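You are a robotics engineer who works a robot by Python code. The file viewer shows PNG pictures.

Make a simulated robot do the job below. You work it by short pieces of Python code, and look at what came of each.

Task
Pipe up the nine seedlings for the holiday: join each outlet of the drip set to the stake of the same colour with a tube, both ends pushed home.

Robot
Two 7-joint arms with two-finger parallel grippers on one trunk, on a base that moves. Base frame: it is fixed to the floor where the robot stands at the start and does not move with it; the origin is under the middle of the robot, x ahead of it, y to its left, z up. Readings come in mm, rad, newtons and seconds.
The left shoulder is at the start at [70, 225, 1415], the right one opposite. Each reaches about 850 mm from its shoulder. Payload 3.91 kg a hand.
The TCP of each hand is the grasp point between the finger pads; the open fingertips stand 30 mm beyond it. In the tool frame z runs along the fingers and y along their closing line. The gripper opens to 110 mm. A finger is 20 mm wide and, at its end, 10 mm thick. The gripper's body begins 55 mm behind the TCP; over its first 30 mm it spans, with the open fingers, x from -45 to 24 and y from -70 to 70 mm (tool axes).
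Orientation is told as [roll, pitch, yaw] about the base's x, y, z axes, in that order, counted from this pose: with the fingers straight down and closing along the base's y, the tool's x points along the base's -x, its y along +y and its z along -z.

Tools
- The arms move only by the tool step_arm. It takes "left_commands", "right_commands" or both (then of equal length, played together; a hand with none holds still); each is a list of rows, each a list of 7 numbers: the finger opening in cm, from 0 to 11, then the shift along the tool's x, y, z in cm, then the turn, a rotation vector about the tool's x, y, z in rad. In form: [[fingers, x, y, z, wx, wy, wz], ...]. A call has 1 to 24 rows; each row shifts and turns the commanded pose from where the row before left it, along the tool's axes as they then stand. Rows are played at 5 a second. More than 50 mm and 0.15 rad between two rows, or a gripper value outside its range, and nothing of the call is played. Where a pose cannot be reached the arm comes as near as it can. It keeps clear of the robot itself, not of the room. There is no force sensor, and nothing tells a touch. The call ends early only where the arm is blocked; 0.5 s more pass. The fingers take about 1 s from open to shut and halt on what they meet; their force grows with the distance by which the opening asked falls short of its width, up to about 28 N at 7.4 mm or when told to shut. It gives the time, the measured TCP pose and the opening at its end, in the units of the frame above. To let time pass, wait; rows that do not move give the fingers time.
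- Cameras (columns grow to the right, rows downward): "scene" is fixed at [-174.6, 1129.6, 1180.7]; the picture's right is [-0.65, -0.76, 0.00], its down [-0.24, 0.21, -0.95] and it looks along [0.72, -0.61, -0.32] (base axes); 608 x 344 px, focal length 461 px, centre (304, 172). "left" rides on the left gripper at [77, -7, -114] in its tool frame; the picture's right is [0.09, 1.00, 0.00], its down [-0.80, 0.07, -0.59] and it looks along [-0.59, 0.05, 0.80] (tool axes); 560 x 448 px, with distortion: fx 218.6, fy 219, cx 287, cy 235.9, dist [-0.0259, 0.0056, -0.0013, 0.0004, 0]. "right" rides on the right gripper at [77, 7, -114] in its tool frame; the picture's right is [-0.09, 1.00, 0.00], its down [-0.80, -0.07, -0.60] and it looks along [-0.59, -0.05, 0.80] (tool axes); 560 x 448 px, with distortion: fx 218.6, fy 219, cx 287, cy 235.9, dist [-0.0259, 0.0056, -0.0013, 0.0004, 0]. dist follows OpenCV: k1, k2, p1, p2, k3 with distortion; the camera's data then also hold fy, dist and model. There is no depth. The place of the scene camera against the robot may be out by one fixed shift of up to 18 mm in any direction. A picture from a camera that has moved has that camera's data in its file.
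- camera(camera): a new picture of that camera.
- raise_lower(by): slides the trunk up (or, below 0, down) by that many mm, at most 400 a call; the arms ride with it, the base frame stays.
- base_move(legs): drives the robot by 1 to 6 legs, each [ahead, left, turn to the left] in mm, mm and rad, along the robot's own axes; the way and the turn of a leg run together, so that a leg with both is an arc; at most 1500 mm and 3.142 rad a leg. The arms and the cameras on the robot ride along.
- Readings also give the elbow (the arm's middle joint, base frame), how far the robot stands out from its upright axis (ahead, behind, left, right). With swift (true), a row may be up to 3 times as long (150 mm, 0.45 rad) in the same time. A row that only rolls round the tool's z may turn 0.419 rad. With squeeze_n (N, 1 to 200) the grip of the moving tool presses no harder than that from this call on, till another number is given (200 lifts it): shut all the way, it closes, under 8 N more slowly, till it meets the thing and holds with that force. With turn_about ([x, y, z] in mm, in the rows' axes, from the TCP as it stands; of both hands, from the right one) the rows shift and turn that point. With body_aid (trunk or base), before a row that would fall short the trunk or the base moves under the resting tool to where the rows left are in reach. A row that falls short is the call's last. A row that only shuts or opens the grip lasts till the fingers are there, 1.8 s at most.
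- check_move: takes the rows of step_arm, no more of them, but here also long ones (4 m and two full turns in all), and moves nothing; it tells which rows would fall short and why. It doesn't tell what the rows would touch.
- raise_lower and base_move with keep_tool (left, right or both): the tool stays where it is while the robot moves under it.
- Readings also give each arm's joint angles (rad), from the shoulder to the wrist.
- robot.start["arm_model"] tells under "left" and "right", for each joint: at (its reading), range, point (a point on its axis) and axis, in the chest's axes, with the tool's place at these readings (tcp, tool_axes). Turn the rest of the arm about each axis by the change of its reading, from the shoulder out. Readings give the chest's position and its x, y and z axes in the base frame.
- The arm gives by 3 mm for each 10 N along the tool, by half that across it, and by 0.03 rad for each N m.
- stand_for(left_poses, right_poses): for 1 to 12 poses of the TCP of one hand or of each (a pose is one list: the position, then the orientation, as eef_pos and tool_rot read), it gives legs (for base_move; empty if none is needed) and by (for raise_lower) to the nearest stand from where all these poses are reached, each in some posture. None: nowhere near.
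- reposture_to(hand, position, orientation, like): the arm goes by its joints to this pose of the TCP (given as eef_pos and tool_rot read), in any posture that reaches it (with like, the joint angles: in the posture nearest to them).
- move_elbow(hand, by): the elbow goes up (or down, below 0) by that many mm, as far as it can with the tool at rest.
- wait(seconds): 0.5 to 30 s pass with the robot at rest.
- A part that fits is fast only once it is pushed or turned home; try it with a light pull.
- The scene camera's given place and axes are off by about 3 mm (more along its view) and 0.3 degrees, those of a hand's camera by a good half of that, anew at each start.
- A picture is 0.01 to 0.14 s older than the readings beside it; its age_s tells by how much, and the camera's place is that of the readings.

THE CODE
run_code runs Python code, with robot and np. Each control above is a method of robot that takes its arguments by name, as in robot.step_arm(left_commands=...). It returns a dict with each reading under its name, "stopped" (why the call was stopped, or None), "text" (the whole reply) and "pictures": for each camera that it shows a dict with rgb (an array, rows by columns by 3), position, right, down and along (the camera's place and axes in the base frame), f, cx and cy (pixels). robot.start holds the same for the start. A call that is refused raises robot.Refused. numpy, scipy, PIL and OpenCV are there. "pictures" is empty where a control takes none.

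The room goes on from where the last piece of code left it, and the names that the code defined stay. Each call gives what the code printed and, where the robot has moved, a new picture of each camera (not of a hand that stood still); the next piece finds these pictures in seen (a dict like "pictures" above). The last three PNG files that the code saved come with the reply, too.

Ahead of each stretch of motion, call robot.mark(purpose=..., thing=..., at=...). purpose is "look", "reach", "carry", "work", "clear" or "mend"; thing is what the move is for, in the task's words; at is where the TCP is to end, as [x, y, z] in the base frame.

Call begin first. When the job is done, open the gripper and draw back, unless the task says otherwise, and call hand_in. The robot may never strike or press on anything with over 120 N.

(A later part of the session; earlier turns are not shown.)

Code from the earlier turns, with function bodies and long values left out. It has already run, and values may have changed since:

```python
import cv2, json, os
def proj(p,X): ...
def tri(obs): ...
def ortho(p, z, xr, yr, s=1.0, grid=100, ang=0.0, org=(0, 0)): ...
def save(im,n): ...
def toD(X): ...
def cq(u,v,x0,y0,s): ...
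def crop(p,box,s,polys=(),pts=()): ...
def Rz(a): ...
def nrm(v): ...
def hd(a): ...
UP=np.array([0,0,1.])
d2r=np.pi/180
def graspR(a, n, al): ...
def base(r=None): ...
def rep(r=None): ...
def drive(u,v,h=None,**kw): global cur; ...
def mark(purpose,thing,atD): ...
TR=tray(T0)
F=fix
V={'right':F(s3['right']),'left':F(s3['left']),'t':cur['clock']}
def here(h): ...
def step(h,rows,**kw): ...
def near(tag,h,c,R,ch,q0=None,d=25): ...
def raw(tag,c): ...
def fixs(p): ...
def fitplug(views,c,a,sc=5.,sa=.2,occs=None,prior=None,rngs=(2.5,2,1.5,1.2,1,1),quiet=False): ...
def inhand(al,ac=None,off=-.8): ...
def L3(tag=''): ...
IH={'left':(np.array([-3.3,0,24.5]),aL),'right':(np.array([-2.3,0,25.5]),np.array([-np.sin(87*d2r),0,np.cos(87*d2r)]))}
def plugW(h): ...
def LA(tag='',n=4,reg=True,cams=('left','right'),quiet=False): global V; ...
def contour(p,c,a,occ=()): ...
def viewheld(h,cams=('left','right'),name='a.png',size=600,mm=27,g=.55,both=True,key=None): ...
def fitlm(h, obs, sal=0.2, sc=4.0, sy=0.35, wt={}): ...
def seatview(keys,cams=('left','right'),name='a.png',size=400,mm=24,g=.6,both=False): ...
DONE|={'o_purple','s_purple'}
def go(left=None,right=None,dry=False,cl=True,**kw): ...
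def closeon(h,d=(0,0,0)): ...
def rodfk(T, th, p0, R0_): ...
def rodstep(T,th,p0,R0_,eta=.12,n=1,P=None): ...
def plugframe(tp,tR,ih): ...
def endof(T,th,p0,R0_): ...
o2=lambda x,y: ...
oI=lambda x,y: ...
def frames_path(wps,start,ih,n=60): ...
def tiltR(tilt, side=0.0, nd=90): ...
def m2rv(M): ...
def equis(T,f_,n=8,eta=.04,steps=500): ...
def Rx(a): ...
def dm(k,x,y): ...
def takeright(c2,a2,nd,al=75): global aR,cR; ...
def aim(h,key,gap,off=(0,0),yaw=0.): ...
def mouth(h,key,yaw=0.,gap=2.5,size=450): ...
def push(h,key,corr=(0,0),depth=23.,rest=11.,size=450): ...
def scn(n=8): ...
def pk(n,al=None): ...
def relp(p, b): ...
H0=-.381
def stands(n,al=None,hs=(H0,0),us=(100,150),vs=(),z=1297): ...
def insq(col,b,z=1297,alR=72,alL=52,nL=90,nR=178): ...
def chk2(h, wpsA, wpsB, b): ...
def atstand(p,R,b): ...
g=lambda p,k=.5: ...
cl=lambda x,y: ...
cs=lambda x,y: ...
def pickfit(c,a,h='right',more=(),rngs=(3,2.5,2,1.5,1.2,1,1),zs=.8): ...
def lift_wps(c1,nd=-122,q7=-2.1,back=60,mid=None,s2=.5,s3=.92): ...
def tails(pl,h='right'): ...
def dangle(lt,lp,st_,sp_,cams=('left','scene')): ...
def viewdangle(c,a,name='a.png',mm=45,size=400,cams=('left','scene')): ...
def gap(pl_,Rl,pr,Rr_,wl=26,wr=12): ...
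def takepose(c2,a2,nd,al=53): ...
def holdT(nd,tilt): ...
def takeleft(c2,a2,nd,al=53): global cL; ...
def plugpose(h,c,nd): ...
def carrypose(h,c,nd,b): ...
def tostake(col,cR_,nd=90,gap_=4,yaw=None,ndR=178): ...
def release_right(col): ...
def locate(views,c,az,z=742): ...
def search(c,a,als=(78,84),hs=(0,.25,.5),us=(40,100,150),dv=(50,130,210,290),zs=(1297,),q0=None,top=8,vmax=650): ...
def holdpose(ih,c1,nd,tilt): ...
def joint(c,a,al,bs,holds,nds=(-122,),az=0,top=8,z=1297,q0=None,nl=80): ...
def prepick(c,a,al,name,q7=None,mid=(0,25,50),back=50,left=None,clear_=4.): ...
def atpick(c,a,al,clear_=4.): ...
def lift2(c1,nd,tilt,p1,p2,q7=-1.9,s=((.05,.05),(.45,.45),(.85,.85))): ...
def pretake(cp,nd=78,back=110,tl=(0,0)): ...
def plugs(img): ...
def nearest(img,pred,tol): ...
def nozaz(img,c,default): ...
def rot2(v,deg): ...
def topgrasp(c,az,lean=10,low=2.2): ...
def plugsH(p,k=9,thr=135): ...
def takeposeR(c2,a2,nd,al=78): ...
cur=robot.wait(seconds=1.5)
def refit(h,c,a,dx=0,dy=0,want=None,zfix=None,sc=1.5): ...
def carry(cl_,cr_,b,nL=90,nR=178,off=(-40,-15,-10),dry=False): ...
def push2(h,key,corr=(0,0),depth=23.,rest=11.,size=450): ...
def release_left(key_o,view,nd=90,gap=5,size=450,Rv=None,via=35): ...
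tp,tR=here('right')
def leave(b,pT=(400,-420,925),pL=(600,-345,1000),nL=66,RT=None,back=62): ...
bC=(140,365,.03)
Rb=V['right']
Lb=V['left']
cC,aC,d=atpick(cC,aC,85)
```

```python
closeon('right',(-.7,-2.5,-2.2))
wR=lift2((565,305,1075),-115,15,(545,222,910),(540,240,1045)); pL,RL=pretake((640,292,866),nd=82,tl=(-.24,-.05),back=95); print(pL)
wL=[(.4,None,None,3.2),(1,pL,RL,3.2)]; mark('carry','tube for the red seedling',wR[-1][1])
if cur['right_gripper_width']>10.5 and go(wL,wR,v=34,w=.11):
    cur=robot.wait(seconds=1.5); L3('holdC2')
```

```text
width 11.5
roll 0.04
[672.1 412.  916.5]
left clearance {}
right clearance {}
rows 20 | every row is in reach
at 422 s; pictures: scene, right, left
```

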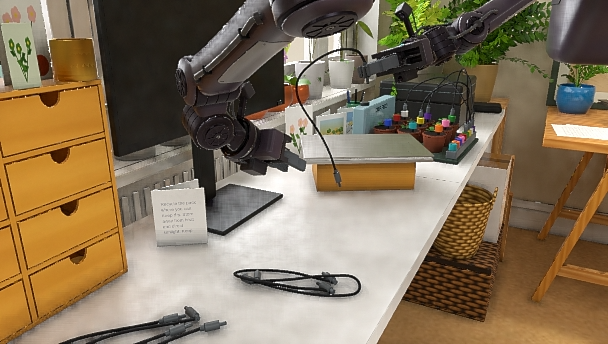

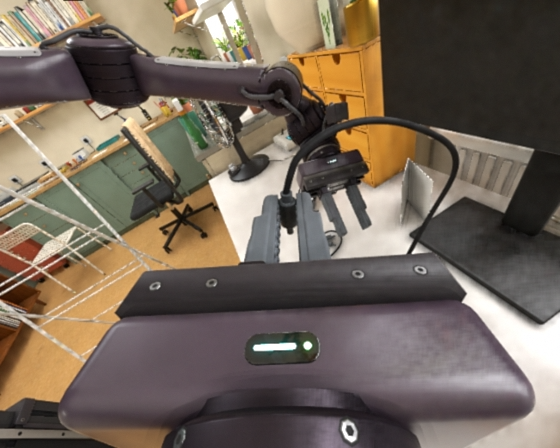

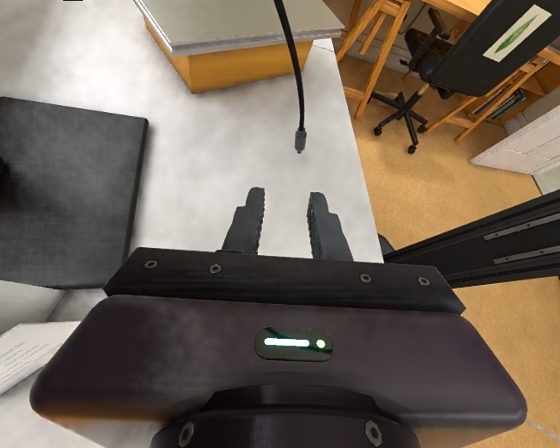

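```python
L3('hangC'); c2,a2=dangle((302,128),(299,154),(335,168),(340,187)); viewdangle(c2,a2); print(c2-plugW('right')[0])
ch=(toD(cur['chest position']),Rz(base()[2]))
for nd in (75,88):
    g2,Rg,cL=takepose(c2,a2,nd); print(nd,gap(g2,Rg,*here('right')),g2,Rg[:,2],'cam',g2+Rg@[92,0,-138]); near('','left',g2,Rg,ch,d=0)
```

```text
ends [628.2 281.4 872.5] [616.4 280.6 832.1] [0.2, 0.2] [0.6, 0.6]
plug [621.5 282.  855.9] [-0.51  -0.102 -0.854] sd [0.46, 1.18, 0.59] [0.068, 0.028] bias [0.0, -0.04] n [20, 33] rms 0.36
[  58.2  -19.8 -219.2]
75 140 L[24.0, 65.0, -58.0] R[-10.0, 16.0, 30.0] [633.  300.  867.7] [-0.4 -0.8 -0.4] cam [720.8 369.  990.3]
               e0.000 m0.31 [ 1.09 -0.09 -2.03  0.38 -0.46  1.34 -2.06] [ 456.  563. 1155.]
88 128 L[24.0, 65.0, -58.0] R[-10.0, 16.0, 30.0] [630.1 300.4 869.4] [-0.3 -0.9 -0.4] cam [708.6 370.9 997.4]
               e0.000 m0.51 [ 1.08  0.11 -1.71  0.72 -0.73  0.91 -2.16] [ 458.  623. 1157.]
at 427 s; pictures: a.png
```

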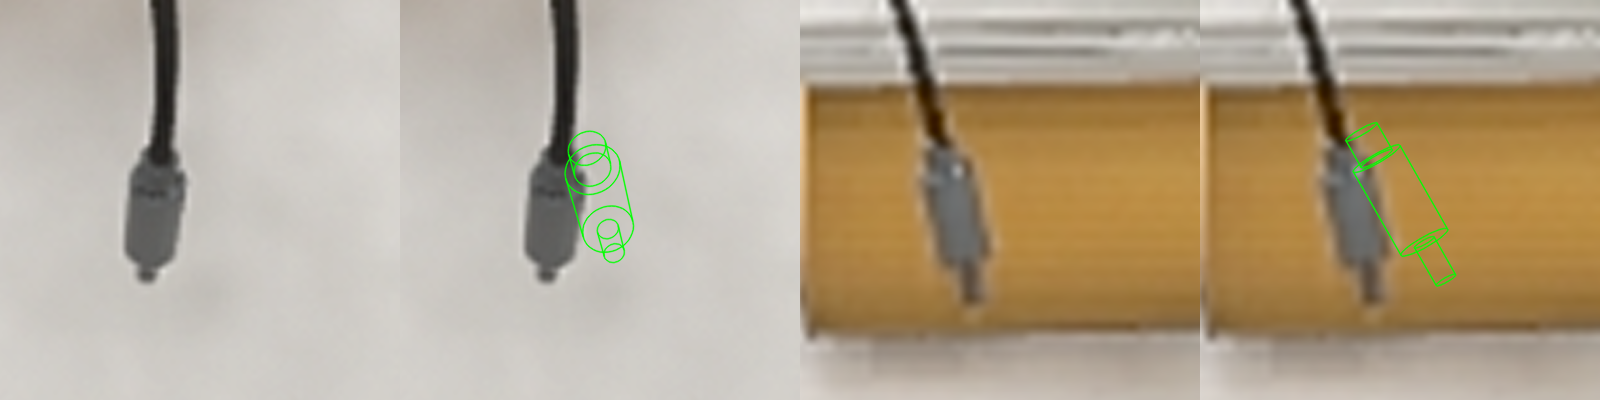

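```python
def autodangle(c,a,cams=('left','scene'),R=16,size=400):
    # coarse search of the grey plug near c in each view, then the outline fit
    obs=[]
    for k in cams:
        p=V[k]; gr=p['rgb'].astype(np.float32); uv=proj(p,c); ppm=np.linalg.norm(proj(p,c+np.array(p['right']))-uv); r=int(R*ppm)+2
        X,N=contour(p,c,a); P=proj(p,X); best_=None; gs=np.sqrt(gr)
        for dx in np.arange(-r,r+.1,.5):
            for dy in np.arange(-r,r+.1,.5):
                A=(P+[dx,dy]+N*1.1).astype(np.float32); B=(P+[dx,dy]-N*1.1).astype(np.float32)
                ia=cv2.remap(gs,A[:,:1],A[:,1:],cv2.INTER_LINEAR)[:,0]; ib=cv2.remap(gs,B[:,:1],B[:,1:],cv2.INTER_LINEAR)[:,0]
                sc_=np.minimum(np.linalg.norm(ia-ib,axis=1),4).mean()-.25*np.abs(ib-np.median(ib,0)).mean()
                if best_ is None or sc_>best_[0]: best_=(sc_,dx,dy)
        obs.append((p,*(uv+best_[1:])))
    c1,e=tri(obs); print('coarse',c1,e)
    c,a=fitplug([V[k] for k in cams],c1,a,rngs=(2.5,2,1.5,1.2,1,1)); viewdangle(c,a,cams=cams); return c,a
L3('hangC'); c2,a2=autodangle(np.array([628,281,853.]),nrm([-.22,-.05,-1]))
```

```text
coarse [631.6 283.1 850.8] [0.2, 0.2]
plug [631.7 284.4 851.8] [-0.247 -0.046 -0.968] sd [0.13, 0.29, 0.3] [0.011, 0.007] bias [-0.02, -0.1] n [84, 90] rms 0.44
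at 431 s; pictures: a.png
```

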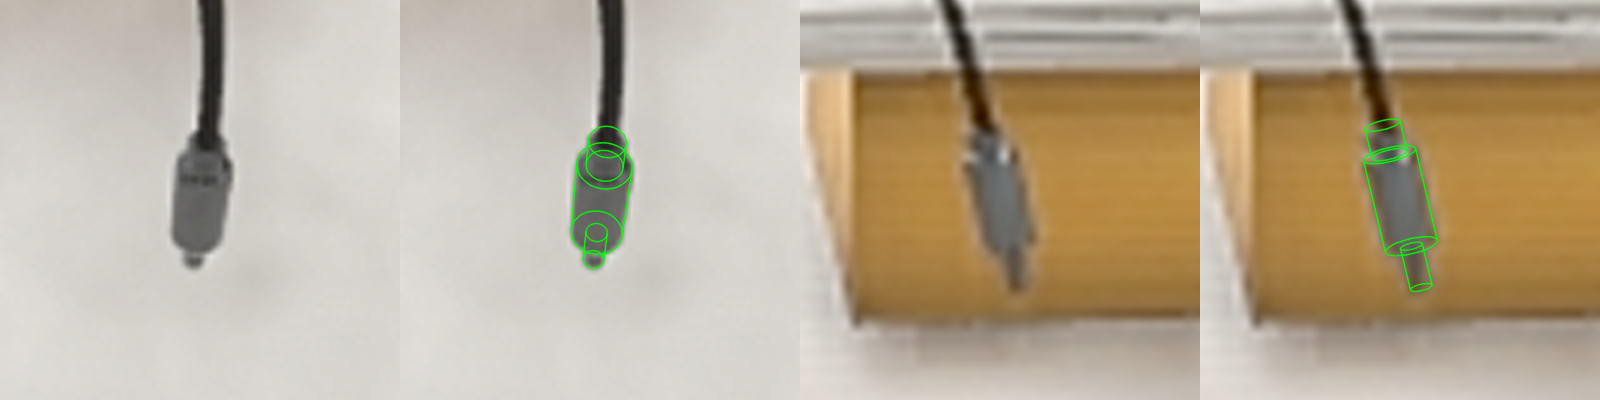

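```python
c3,a3=takeleft(c2,a2,86)
save(np.hstack([crop(g(fixs(raw(t_,'scene')),.6),(220,255,380,305),5) for t_ in('afterY','atg')]),'b.png')
```

```text
left clearance {}
plug [631.2 283.9 851.5] [-0.245 -0.029 -0.969] sd [0.21, 0.37, 0.58] [0.007, 0.004] bias [0.19, -0.01] n [75, 87] rms 0.71
in tool [-2.5 -0.3 24.1] [-0.808, -0.001, 0.59] want [-4.1  0.  24. ] move [ 0.5 -1.   1.1]
at 434 s; pictures: scene, left, a.png, b.png
```

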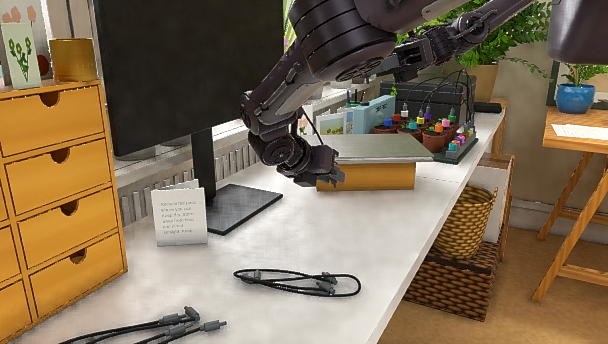

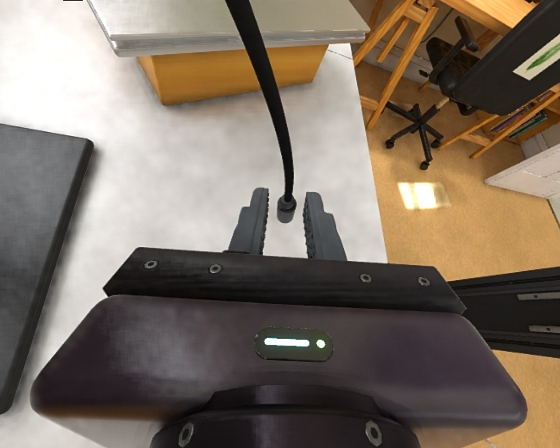

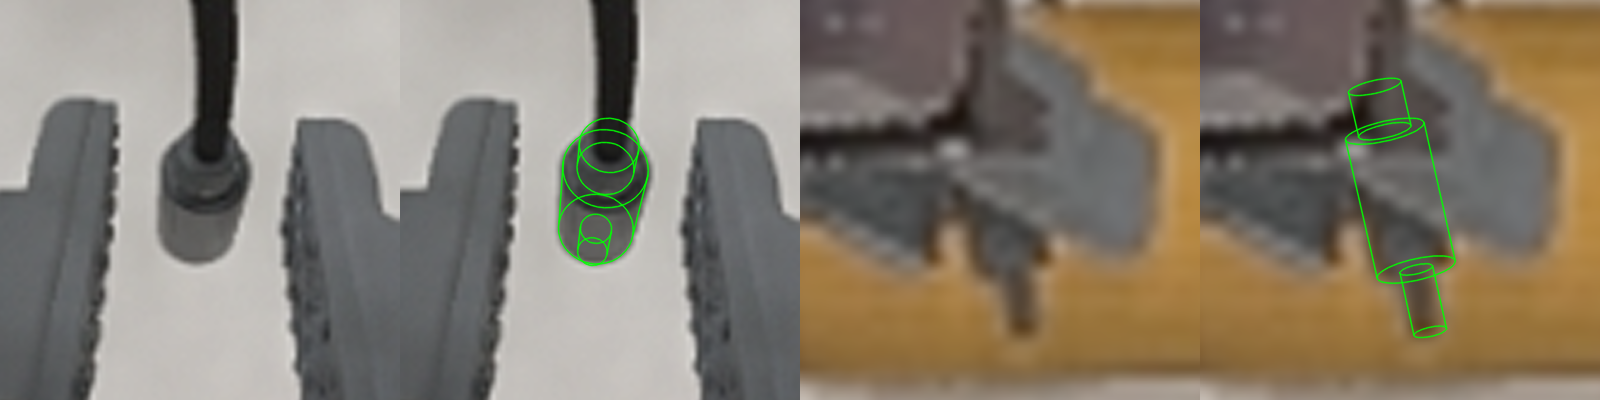

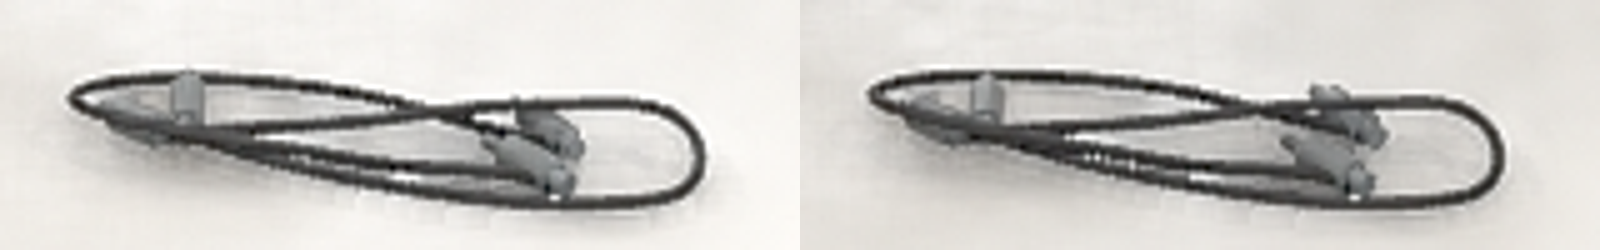

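```python
closeon('left',(.5,-1,.8)); IH['left']=inhand(54*d2r,ac=3.5,off=-1.2); L3('gripL')
bR=(70,-345,H0); mark('carry','tube to the red stake and outlet',TR['s_red']+[0,20,40])
if cur['left_gripper_width']>10.5 and carry((660,-375,925),(450,-350,900),bR,nL=98):
    drive(*bR); rep(); LA('trayR',n=4); viewheld('left',name='a.png',size=500); viewheld('right',name='b.png',size=500)
```

```text
width 11.8
[672.8 601.5 942.9] [456.4 512.3 907.6] [111, 115, 124, 120, 118, 120, 124, 129, 132, 134, 137, 139, 138, 139, 139, 140]
left clearance {}
right clearance {}
rows 15 | every row is in reach
off left [-0.1  2.7 -2.3] 0.004
left [ 661.8 -349.1  940.4] z [ 0.12 -0.8  -0.59] w 11.7 q [0.965, 1.127, -1.415, 1.627, -0.422, 0.307, -2.18] el [ 429.6   45.3 1217.5]
right [ 426.3 -344.2  906.5] z [ 0.98 -0.02 -0.17] w 11.5 q [0.143, 0.133, -1.709, 1.56, 1.316, -0.257, -2.951] el [  92.1 -609.5 1001.1]
base [78.499, -340.507, -0.361] chest z 1297.2 stopped None t 447.9
left reg [0.27, 0.52, 0.13, 4.26, 2.94, -1.66, -0.07] inliers 454 / 486 rms 0.30 15
right reg [-0.78, 0.12, -1.26, -1.28, 0.16, -0.27, -0.12] inliers 486 / 538 rms 0.32 14
at 449 s; pictures: scene, right, left, a.png, b.png
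```

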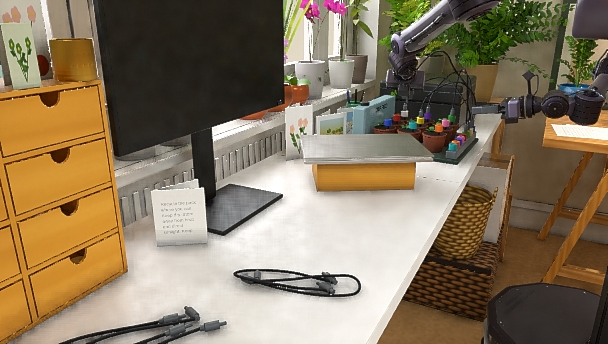

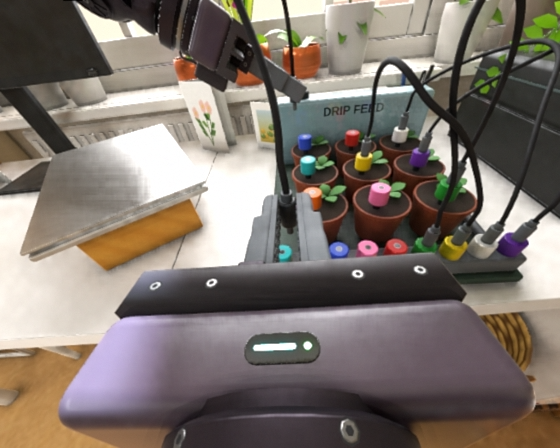

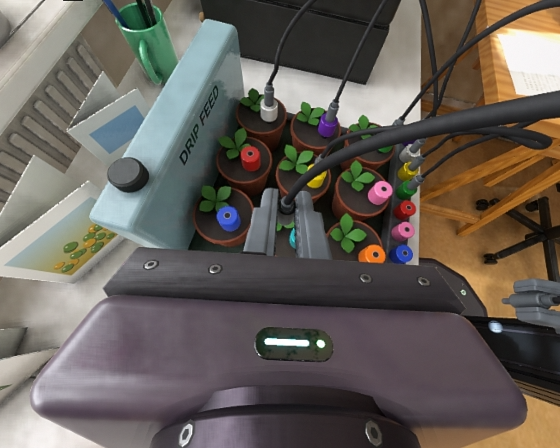

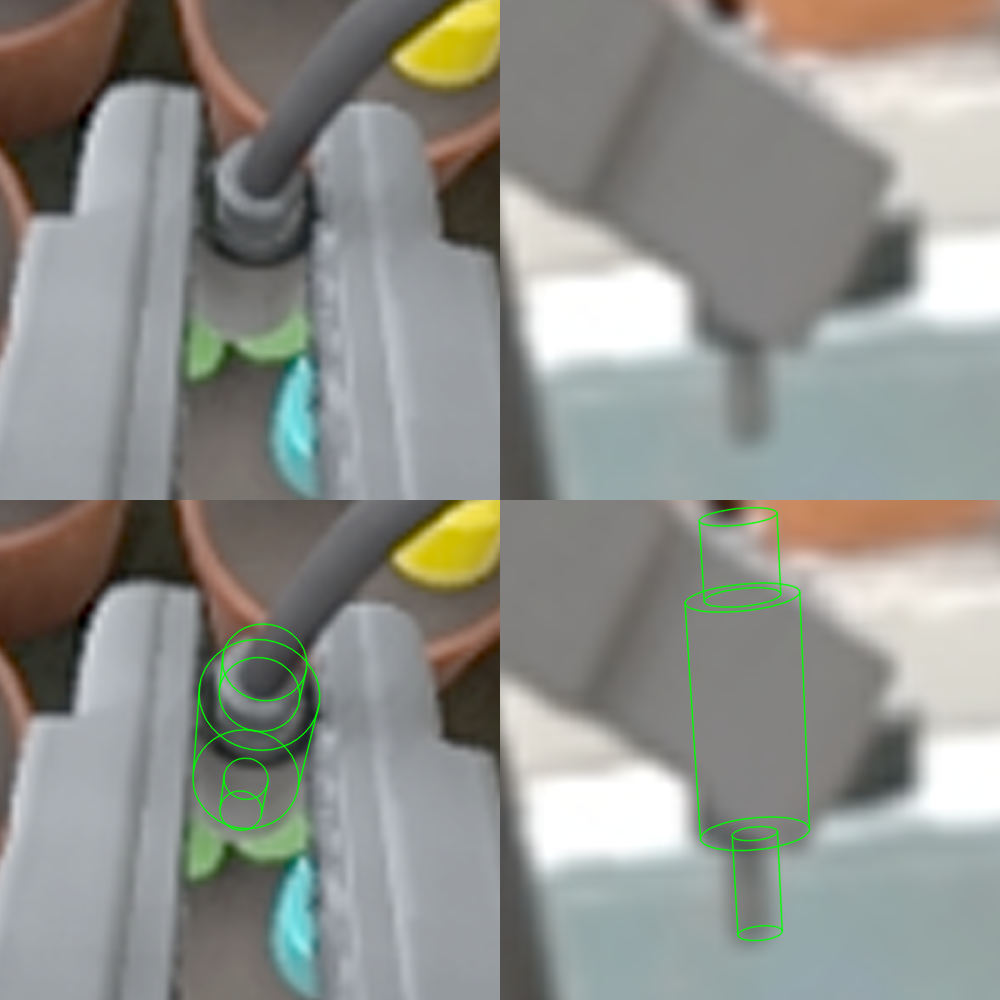

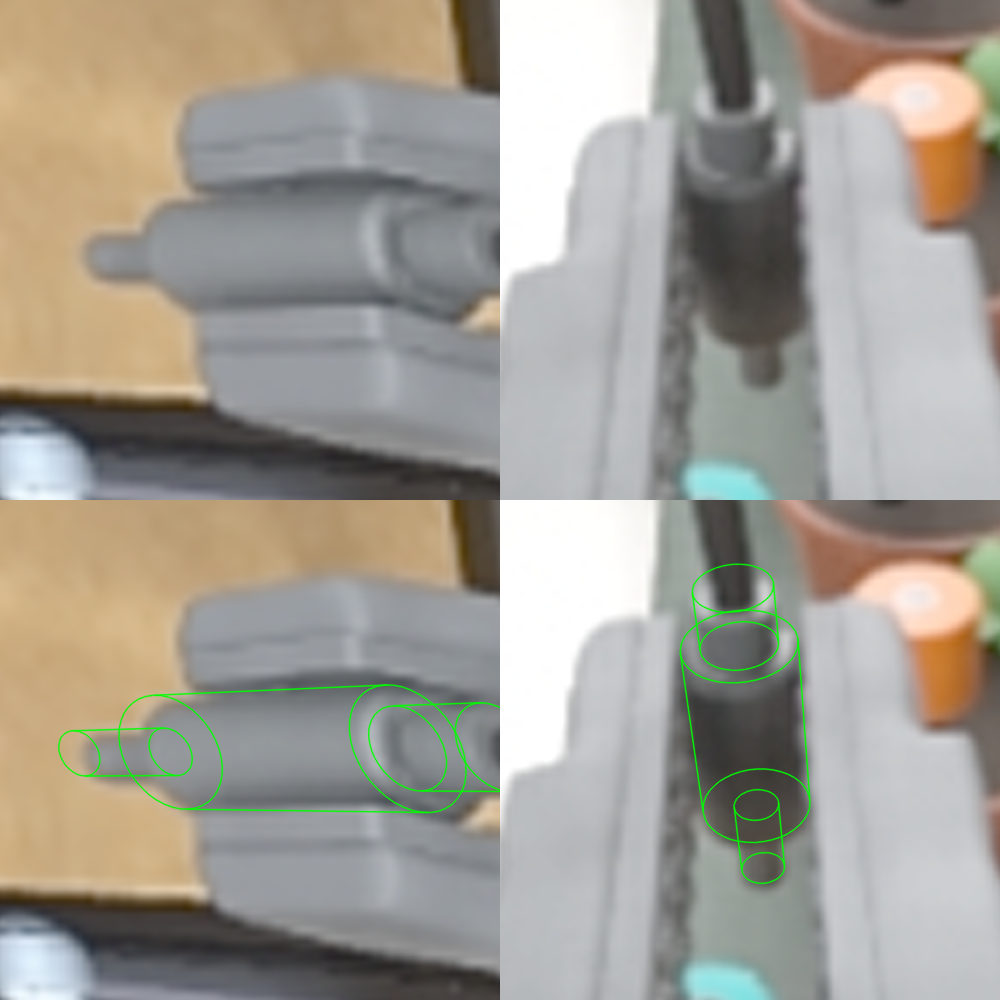

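```python
fitlm('left',{'left':{'tube':(259,197),'ring':(256,261),'bot':(240,343)},'right':{'tip':(250,445),'bot':(254,352)}})
fitlm('right',{'left':{'tube':(476,250),'ring':(366,245),'bot':(146,242),'tip':(84,255)},'right':{'tube':(235,110),'ring':(237,194),'bot':(257,345),'tip':(262,388)}})
t=tostake('red',(465,-440,860),nd=101,gap_=5)
```

```text
left in hand [-5.3  0.2 23.7] alpha 54.4 ay 0.008 shoulder beyond pad 3.9 res [0.2, 0.3, -0.6, -0.4, 0.0, -0.6, -0.2, -0.0, -0.9, 0.2]
right in hand [-3.2 -0.  25.9] alpha 81.4 ay -0.001 shoulder beyond pad 4.0 res [0.6, -0.1, 0.1, 0.8, -1.3, 1.7, -0.8, 0.2, -0.1, -0.4, 0.8, -1.4, 0.4, 0.6, 0.3, 0.4]
left clearance {'pots': '8@9', 'tank': '26@9'}
right clearance {'pots': '62@8'}
rows 9 | every row is in reach
left reg [0.59, 0.82, -0.5, 0.41, 2.17, -0.73, -0.09] inliers 260 / 287 rms 0.30 9
right reg [-1.23, -0.88, -0.35, 0.92, 0.25, 0.75, -0.3] inliers 451 / 516 rms 0.34 15
left tip - s_red [-0.32, -1.75, 5.39] tilt [0.002, 0.002]
at 452 s; pictures: scene, right, left, a.png
```

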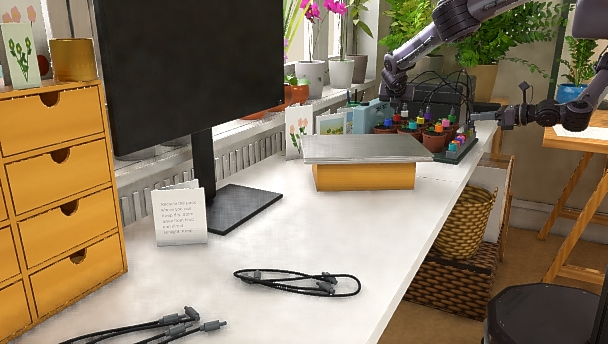

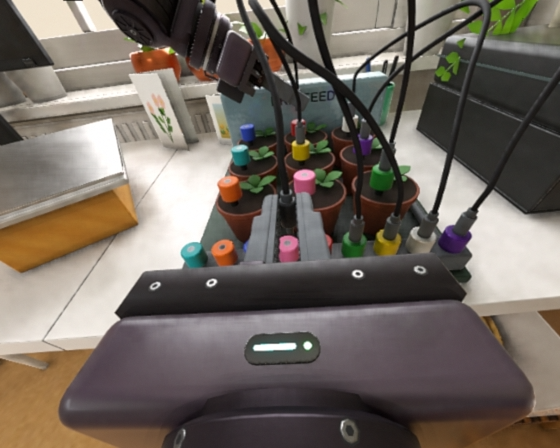

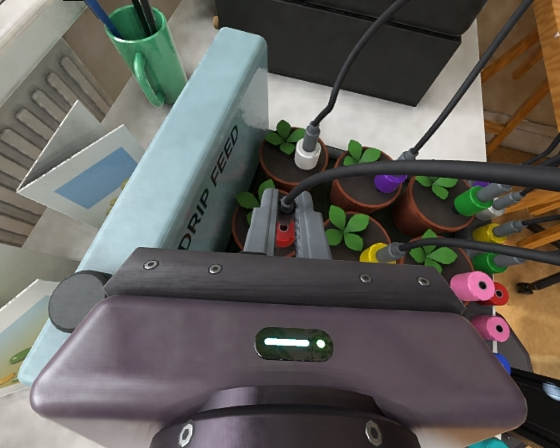

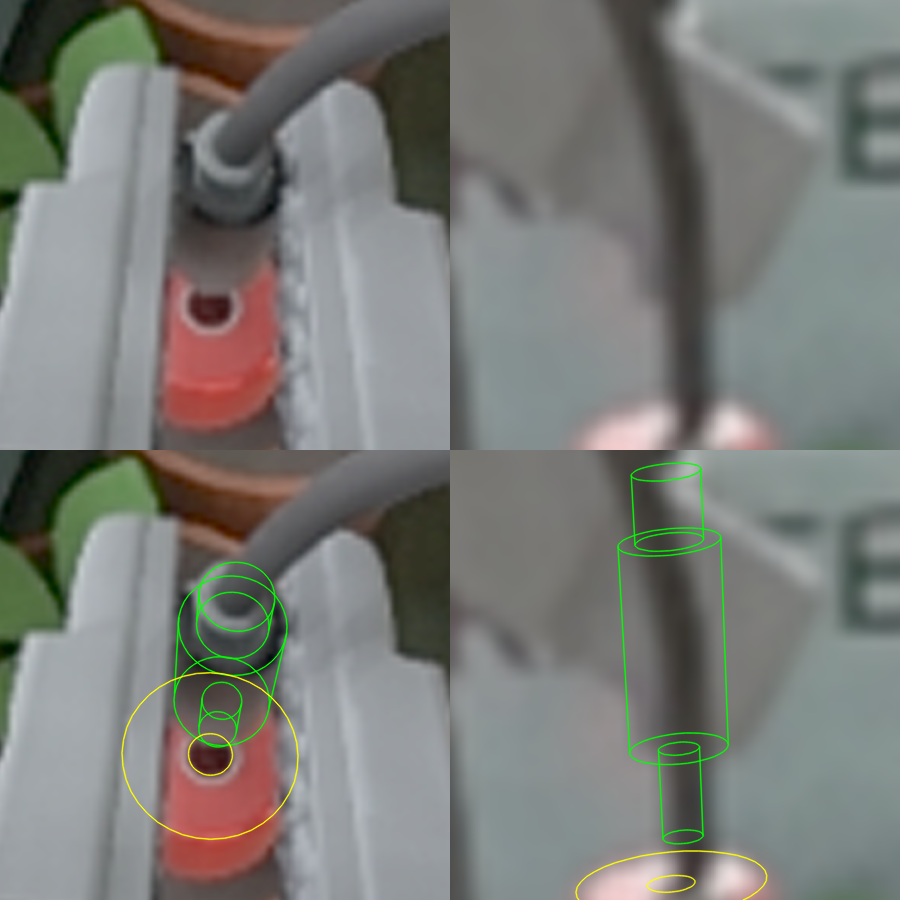

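```python
t=push2('left','s_red')
```

```text
first depth -3.7
left tip - s_red [-0.45, 0.05, -12.15] tilt [-0.003, -0.0]
width 11.6
at 455 s; pictures: scene, left, a.png
```

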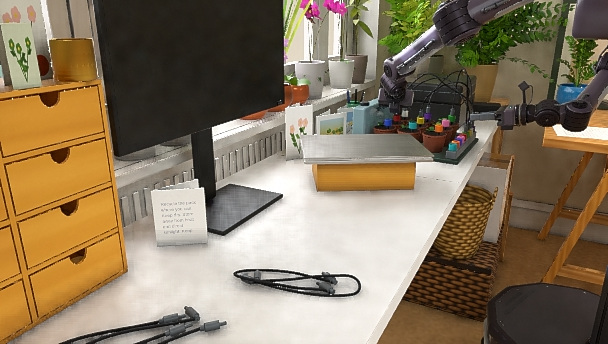

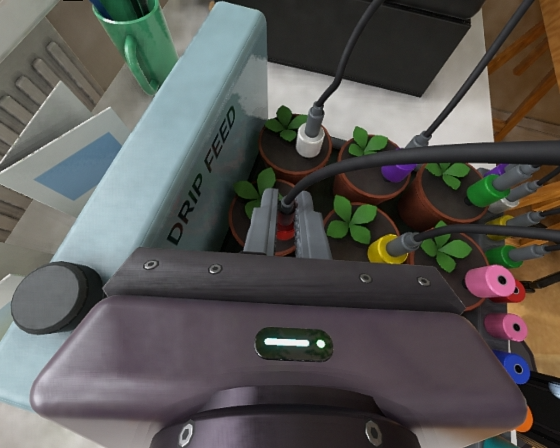

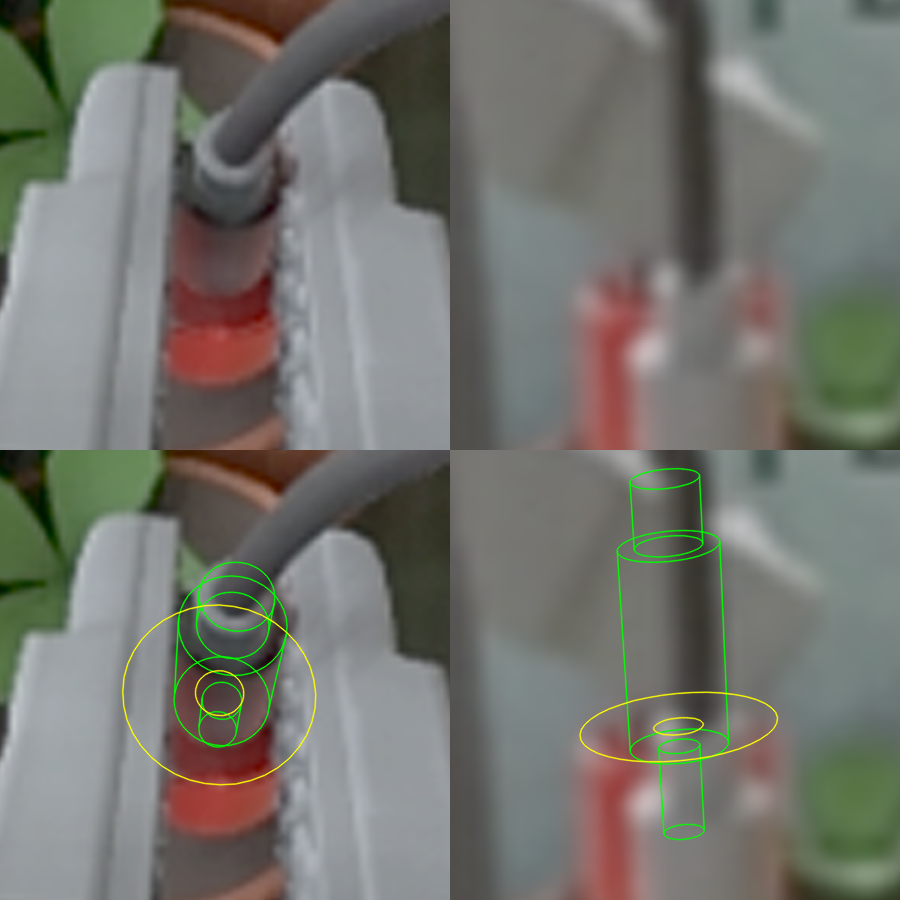

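```python
release_left('o_red',np.array([620,-325,915.]),via=20)
```

```text
rows 11 | every row is in reach
right tip - o_red [0.53, -0.54, 4.98] tilt [0.004, -0.002]
at 458 s; pictures: scene, right, left, a.png, b.png
```

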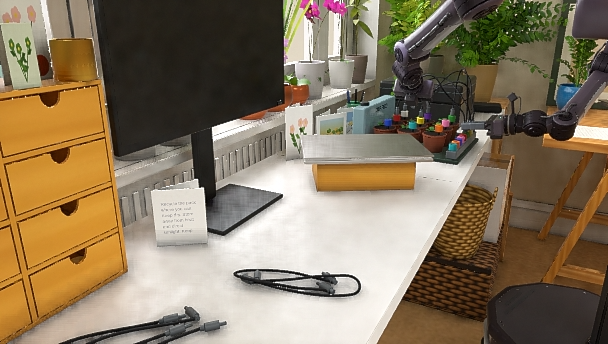

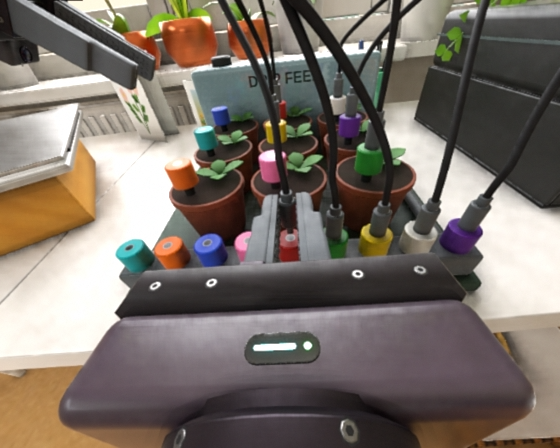

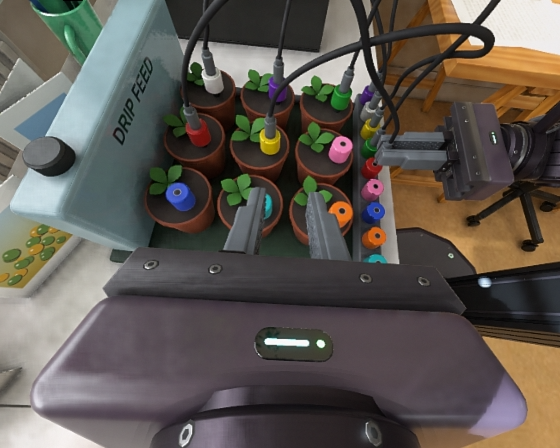

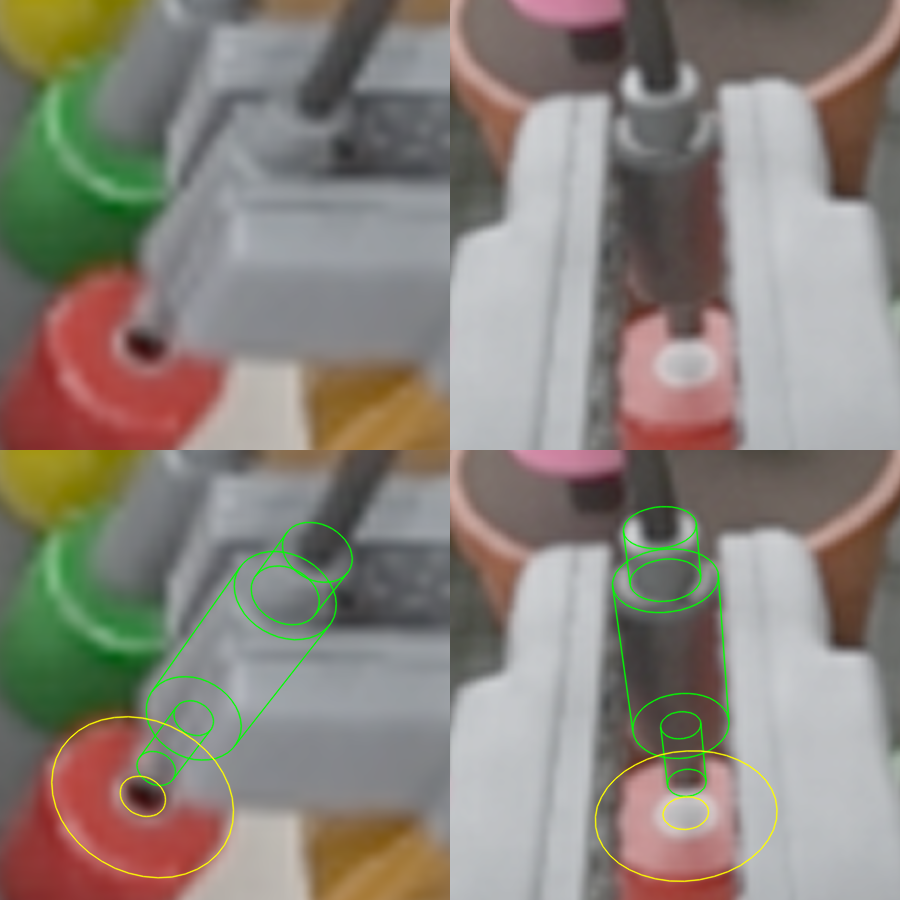

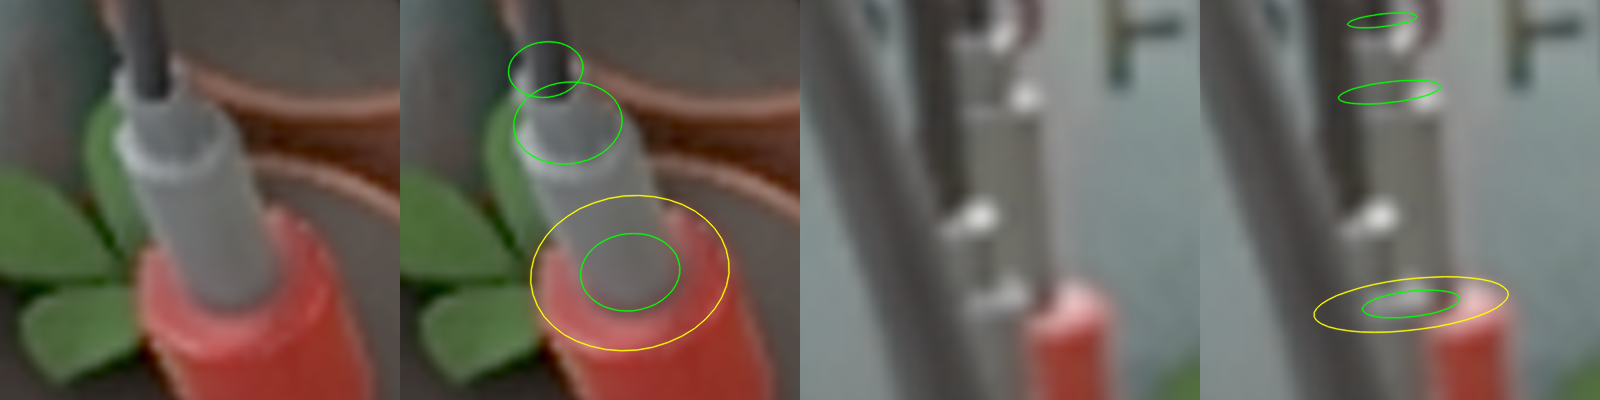

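```python
DONE.add('s_red'); mark('work','plug into the red outlet',aim('right','o_red',-10)[0]); t=push('right','o_red')
if t[2]<-9.3:
    tp,tR=here('right'); mark('clear','plug in the red outlet',tp-tR[:,2]*70); step('right',[[2.0,0,0,0,0,0,0]]); LA('relR',n=3,quiet=True); seatview(['o_red'],name='b.png',both=True)
V['scene']=scn(2); Rb2=V['right']
save(np.hstack([ortho(g(x,.55),741,(460,740),(420,600),4,50) for x in(Rb,Lb)]),'c.png')
```

```text
right tip - o_red [0.04, 0.14, -10.67] tilt [0.005, 0.002]
width 11.5
at 462 s; pictures: scene, right, a.png, b.png, c.png
```

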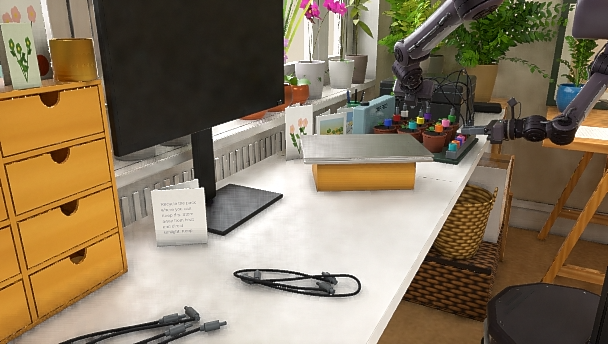

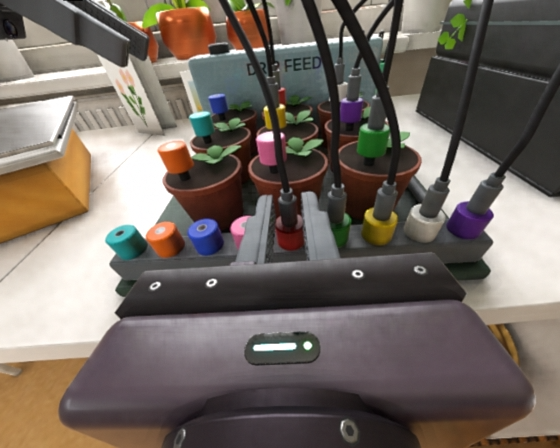

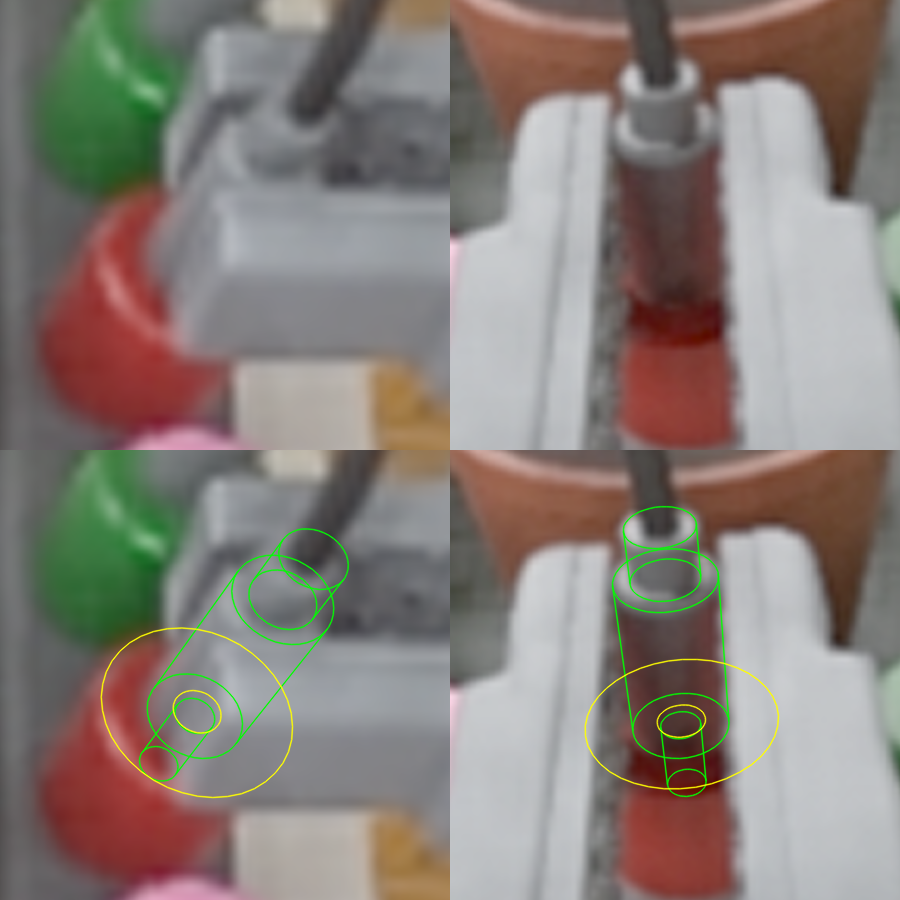

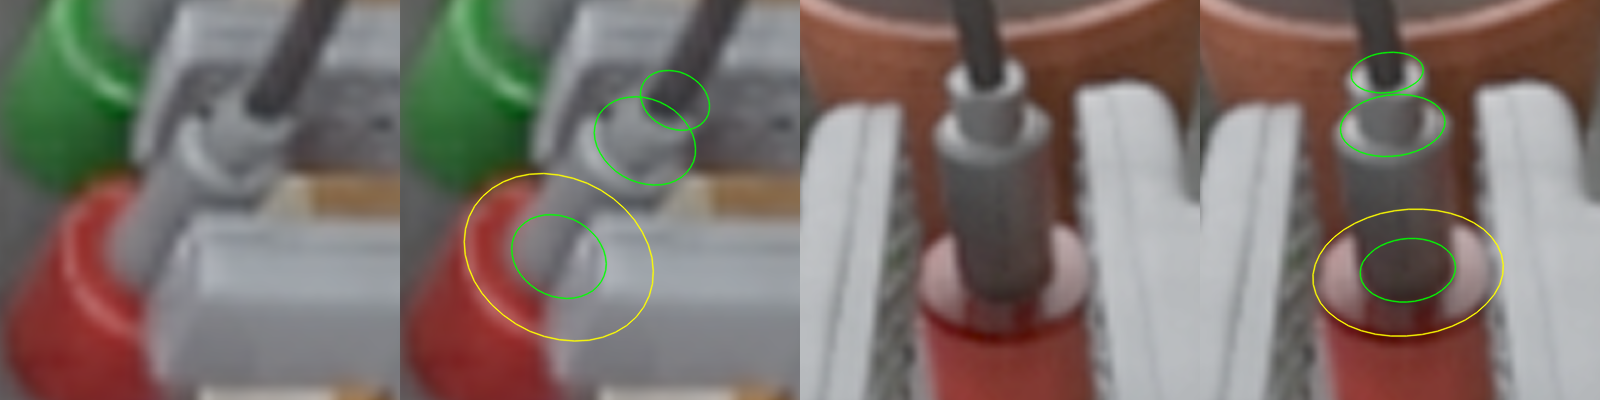

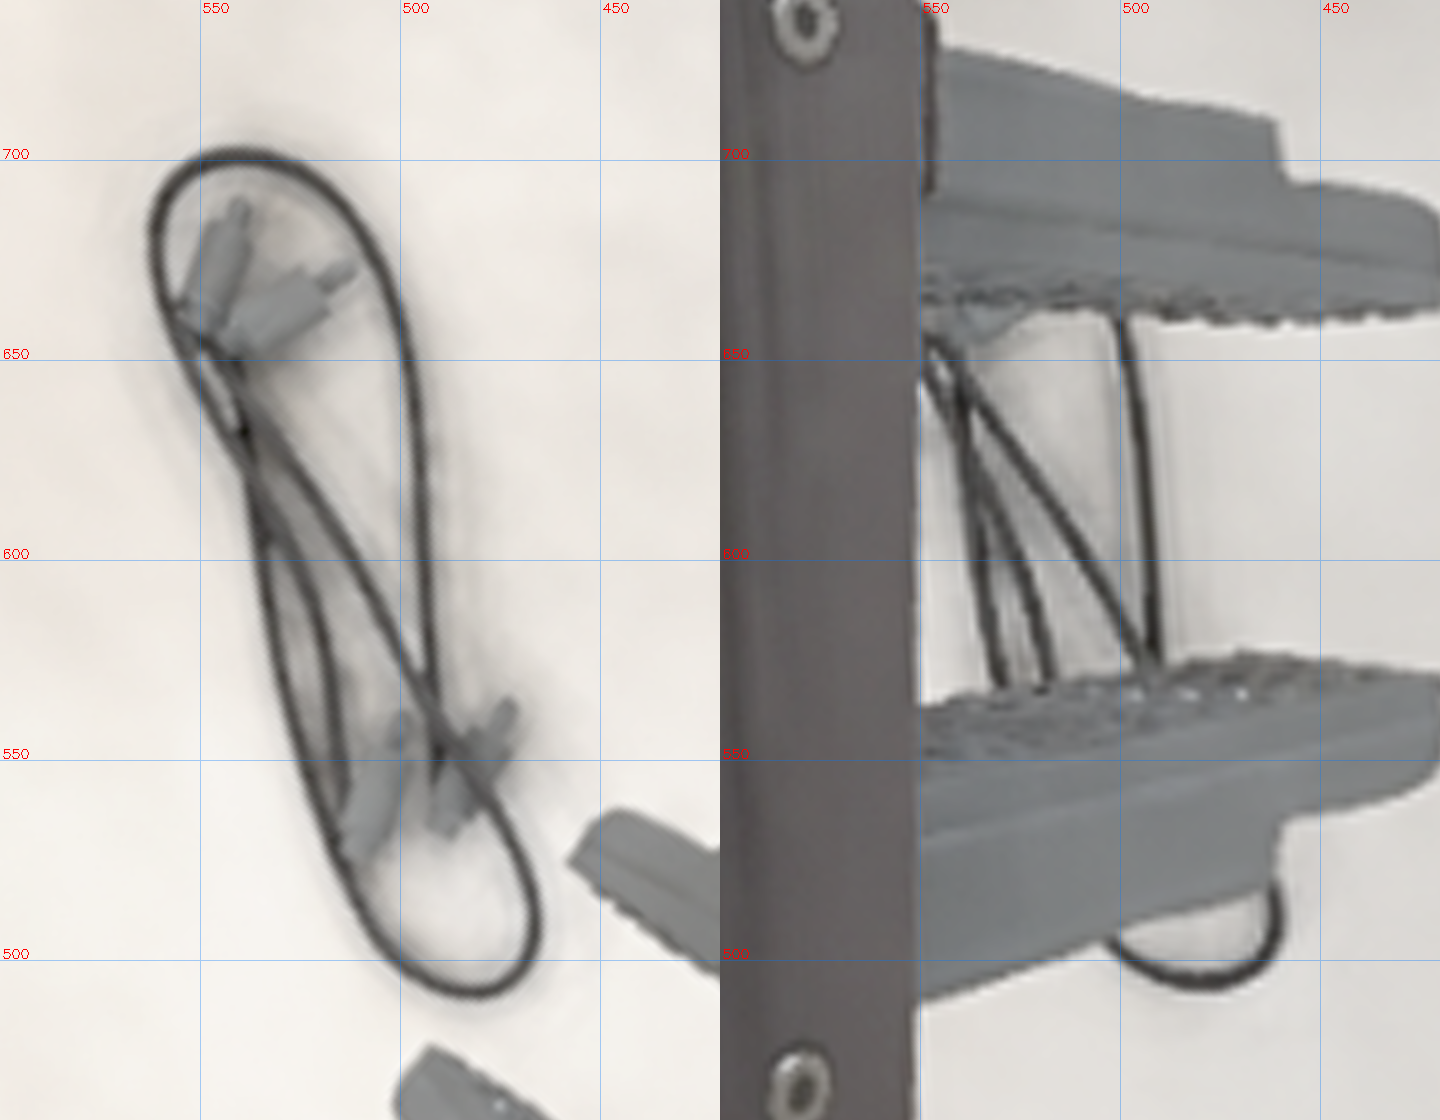

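```python
DONE.add('o_red'); bD=(135,370,0.)
RT=graspR(-UP,hd(-160*d2r),72*d2r); print(atstand((348,-540,915),RT,bD)[0],atstand((610,-320,1000),RT,bD)[0])
if leave(bD,pT=(348,-540,915),pL=(610,-325,990),nL=70,RT=RT,back=70):
    mark('reach','top tube of the pair',[515,466,765]); drive(*bD); rep(); LA('standD',n=3,reg=False); V['scene']=scn(2)
    save(np.hstack([ortho(g(V[k],.55),741,(460,740),(420,600),2.9,50) for k in('left','right','scene')]),'a.png')
```

```text
[457.6 278.7 915. ] [ 625.  577. 1000.]
left clearance {'pots': '43@0'}
right clearance {'pots': '31@0'}
rows 10 | every row is in reach
left [631.2 559.3 987.5] z [ 0.01 -0.79 -0.61] w 31.5 q [1.204, 1.127, -1.496, 1.587, -0.862, 0.649, -2.573] el [ 350.6  846.7 1245.9]
right [462.3 268.  915.4] z [ 0.73  0.61 -0.31] w 25.3 q [0.442, 1.121, -1.84, 2.15, 0.796, -0.094, -2.569] el [ 260.9 -129.4 1162.6]
base [134.059, 355.322, -0.011] chest z 1298.0 stopped None t 468.6
at 469 s; pictures: scene, right, left, a.png
```

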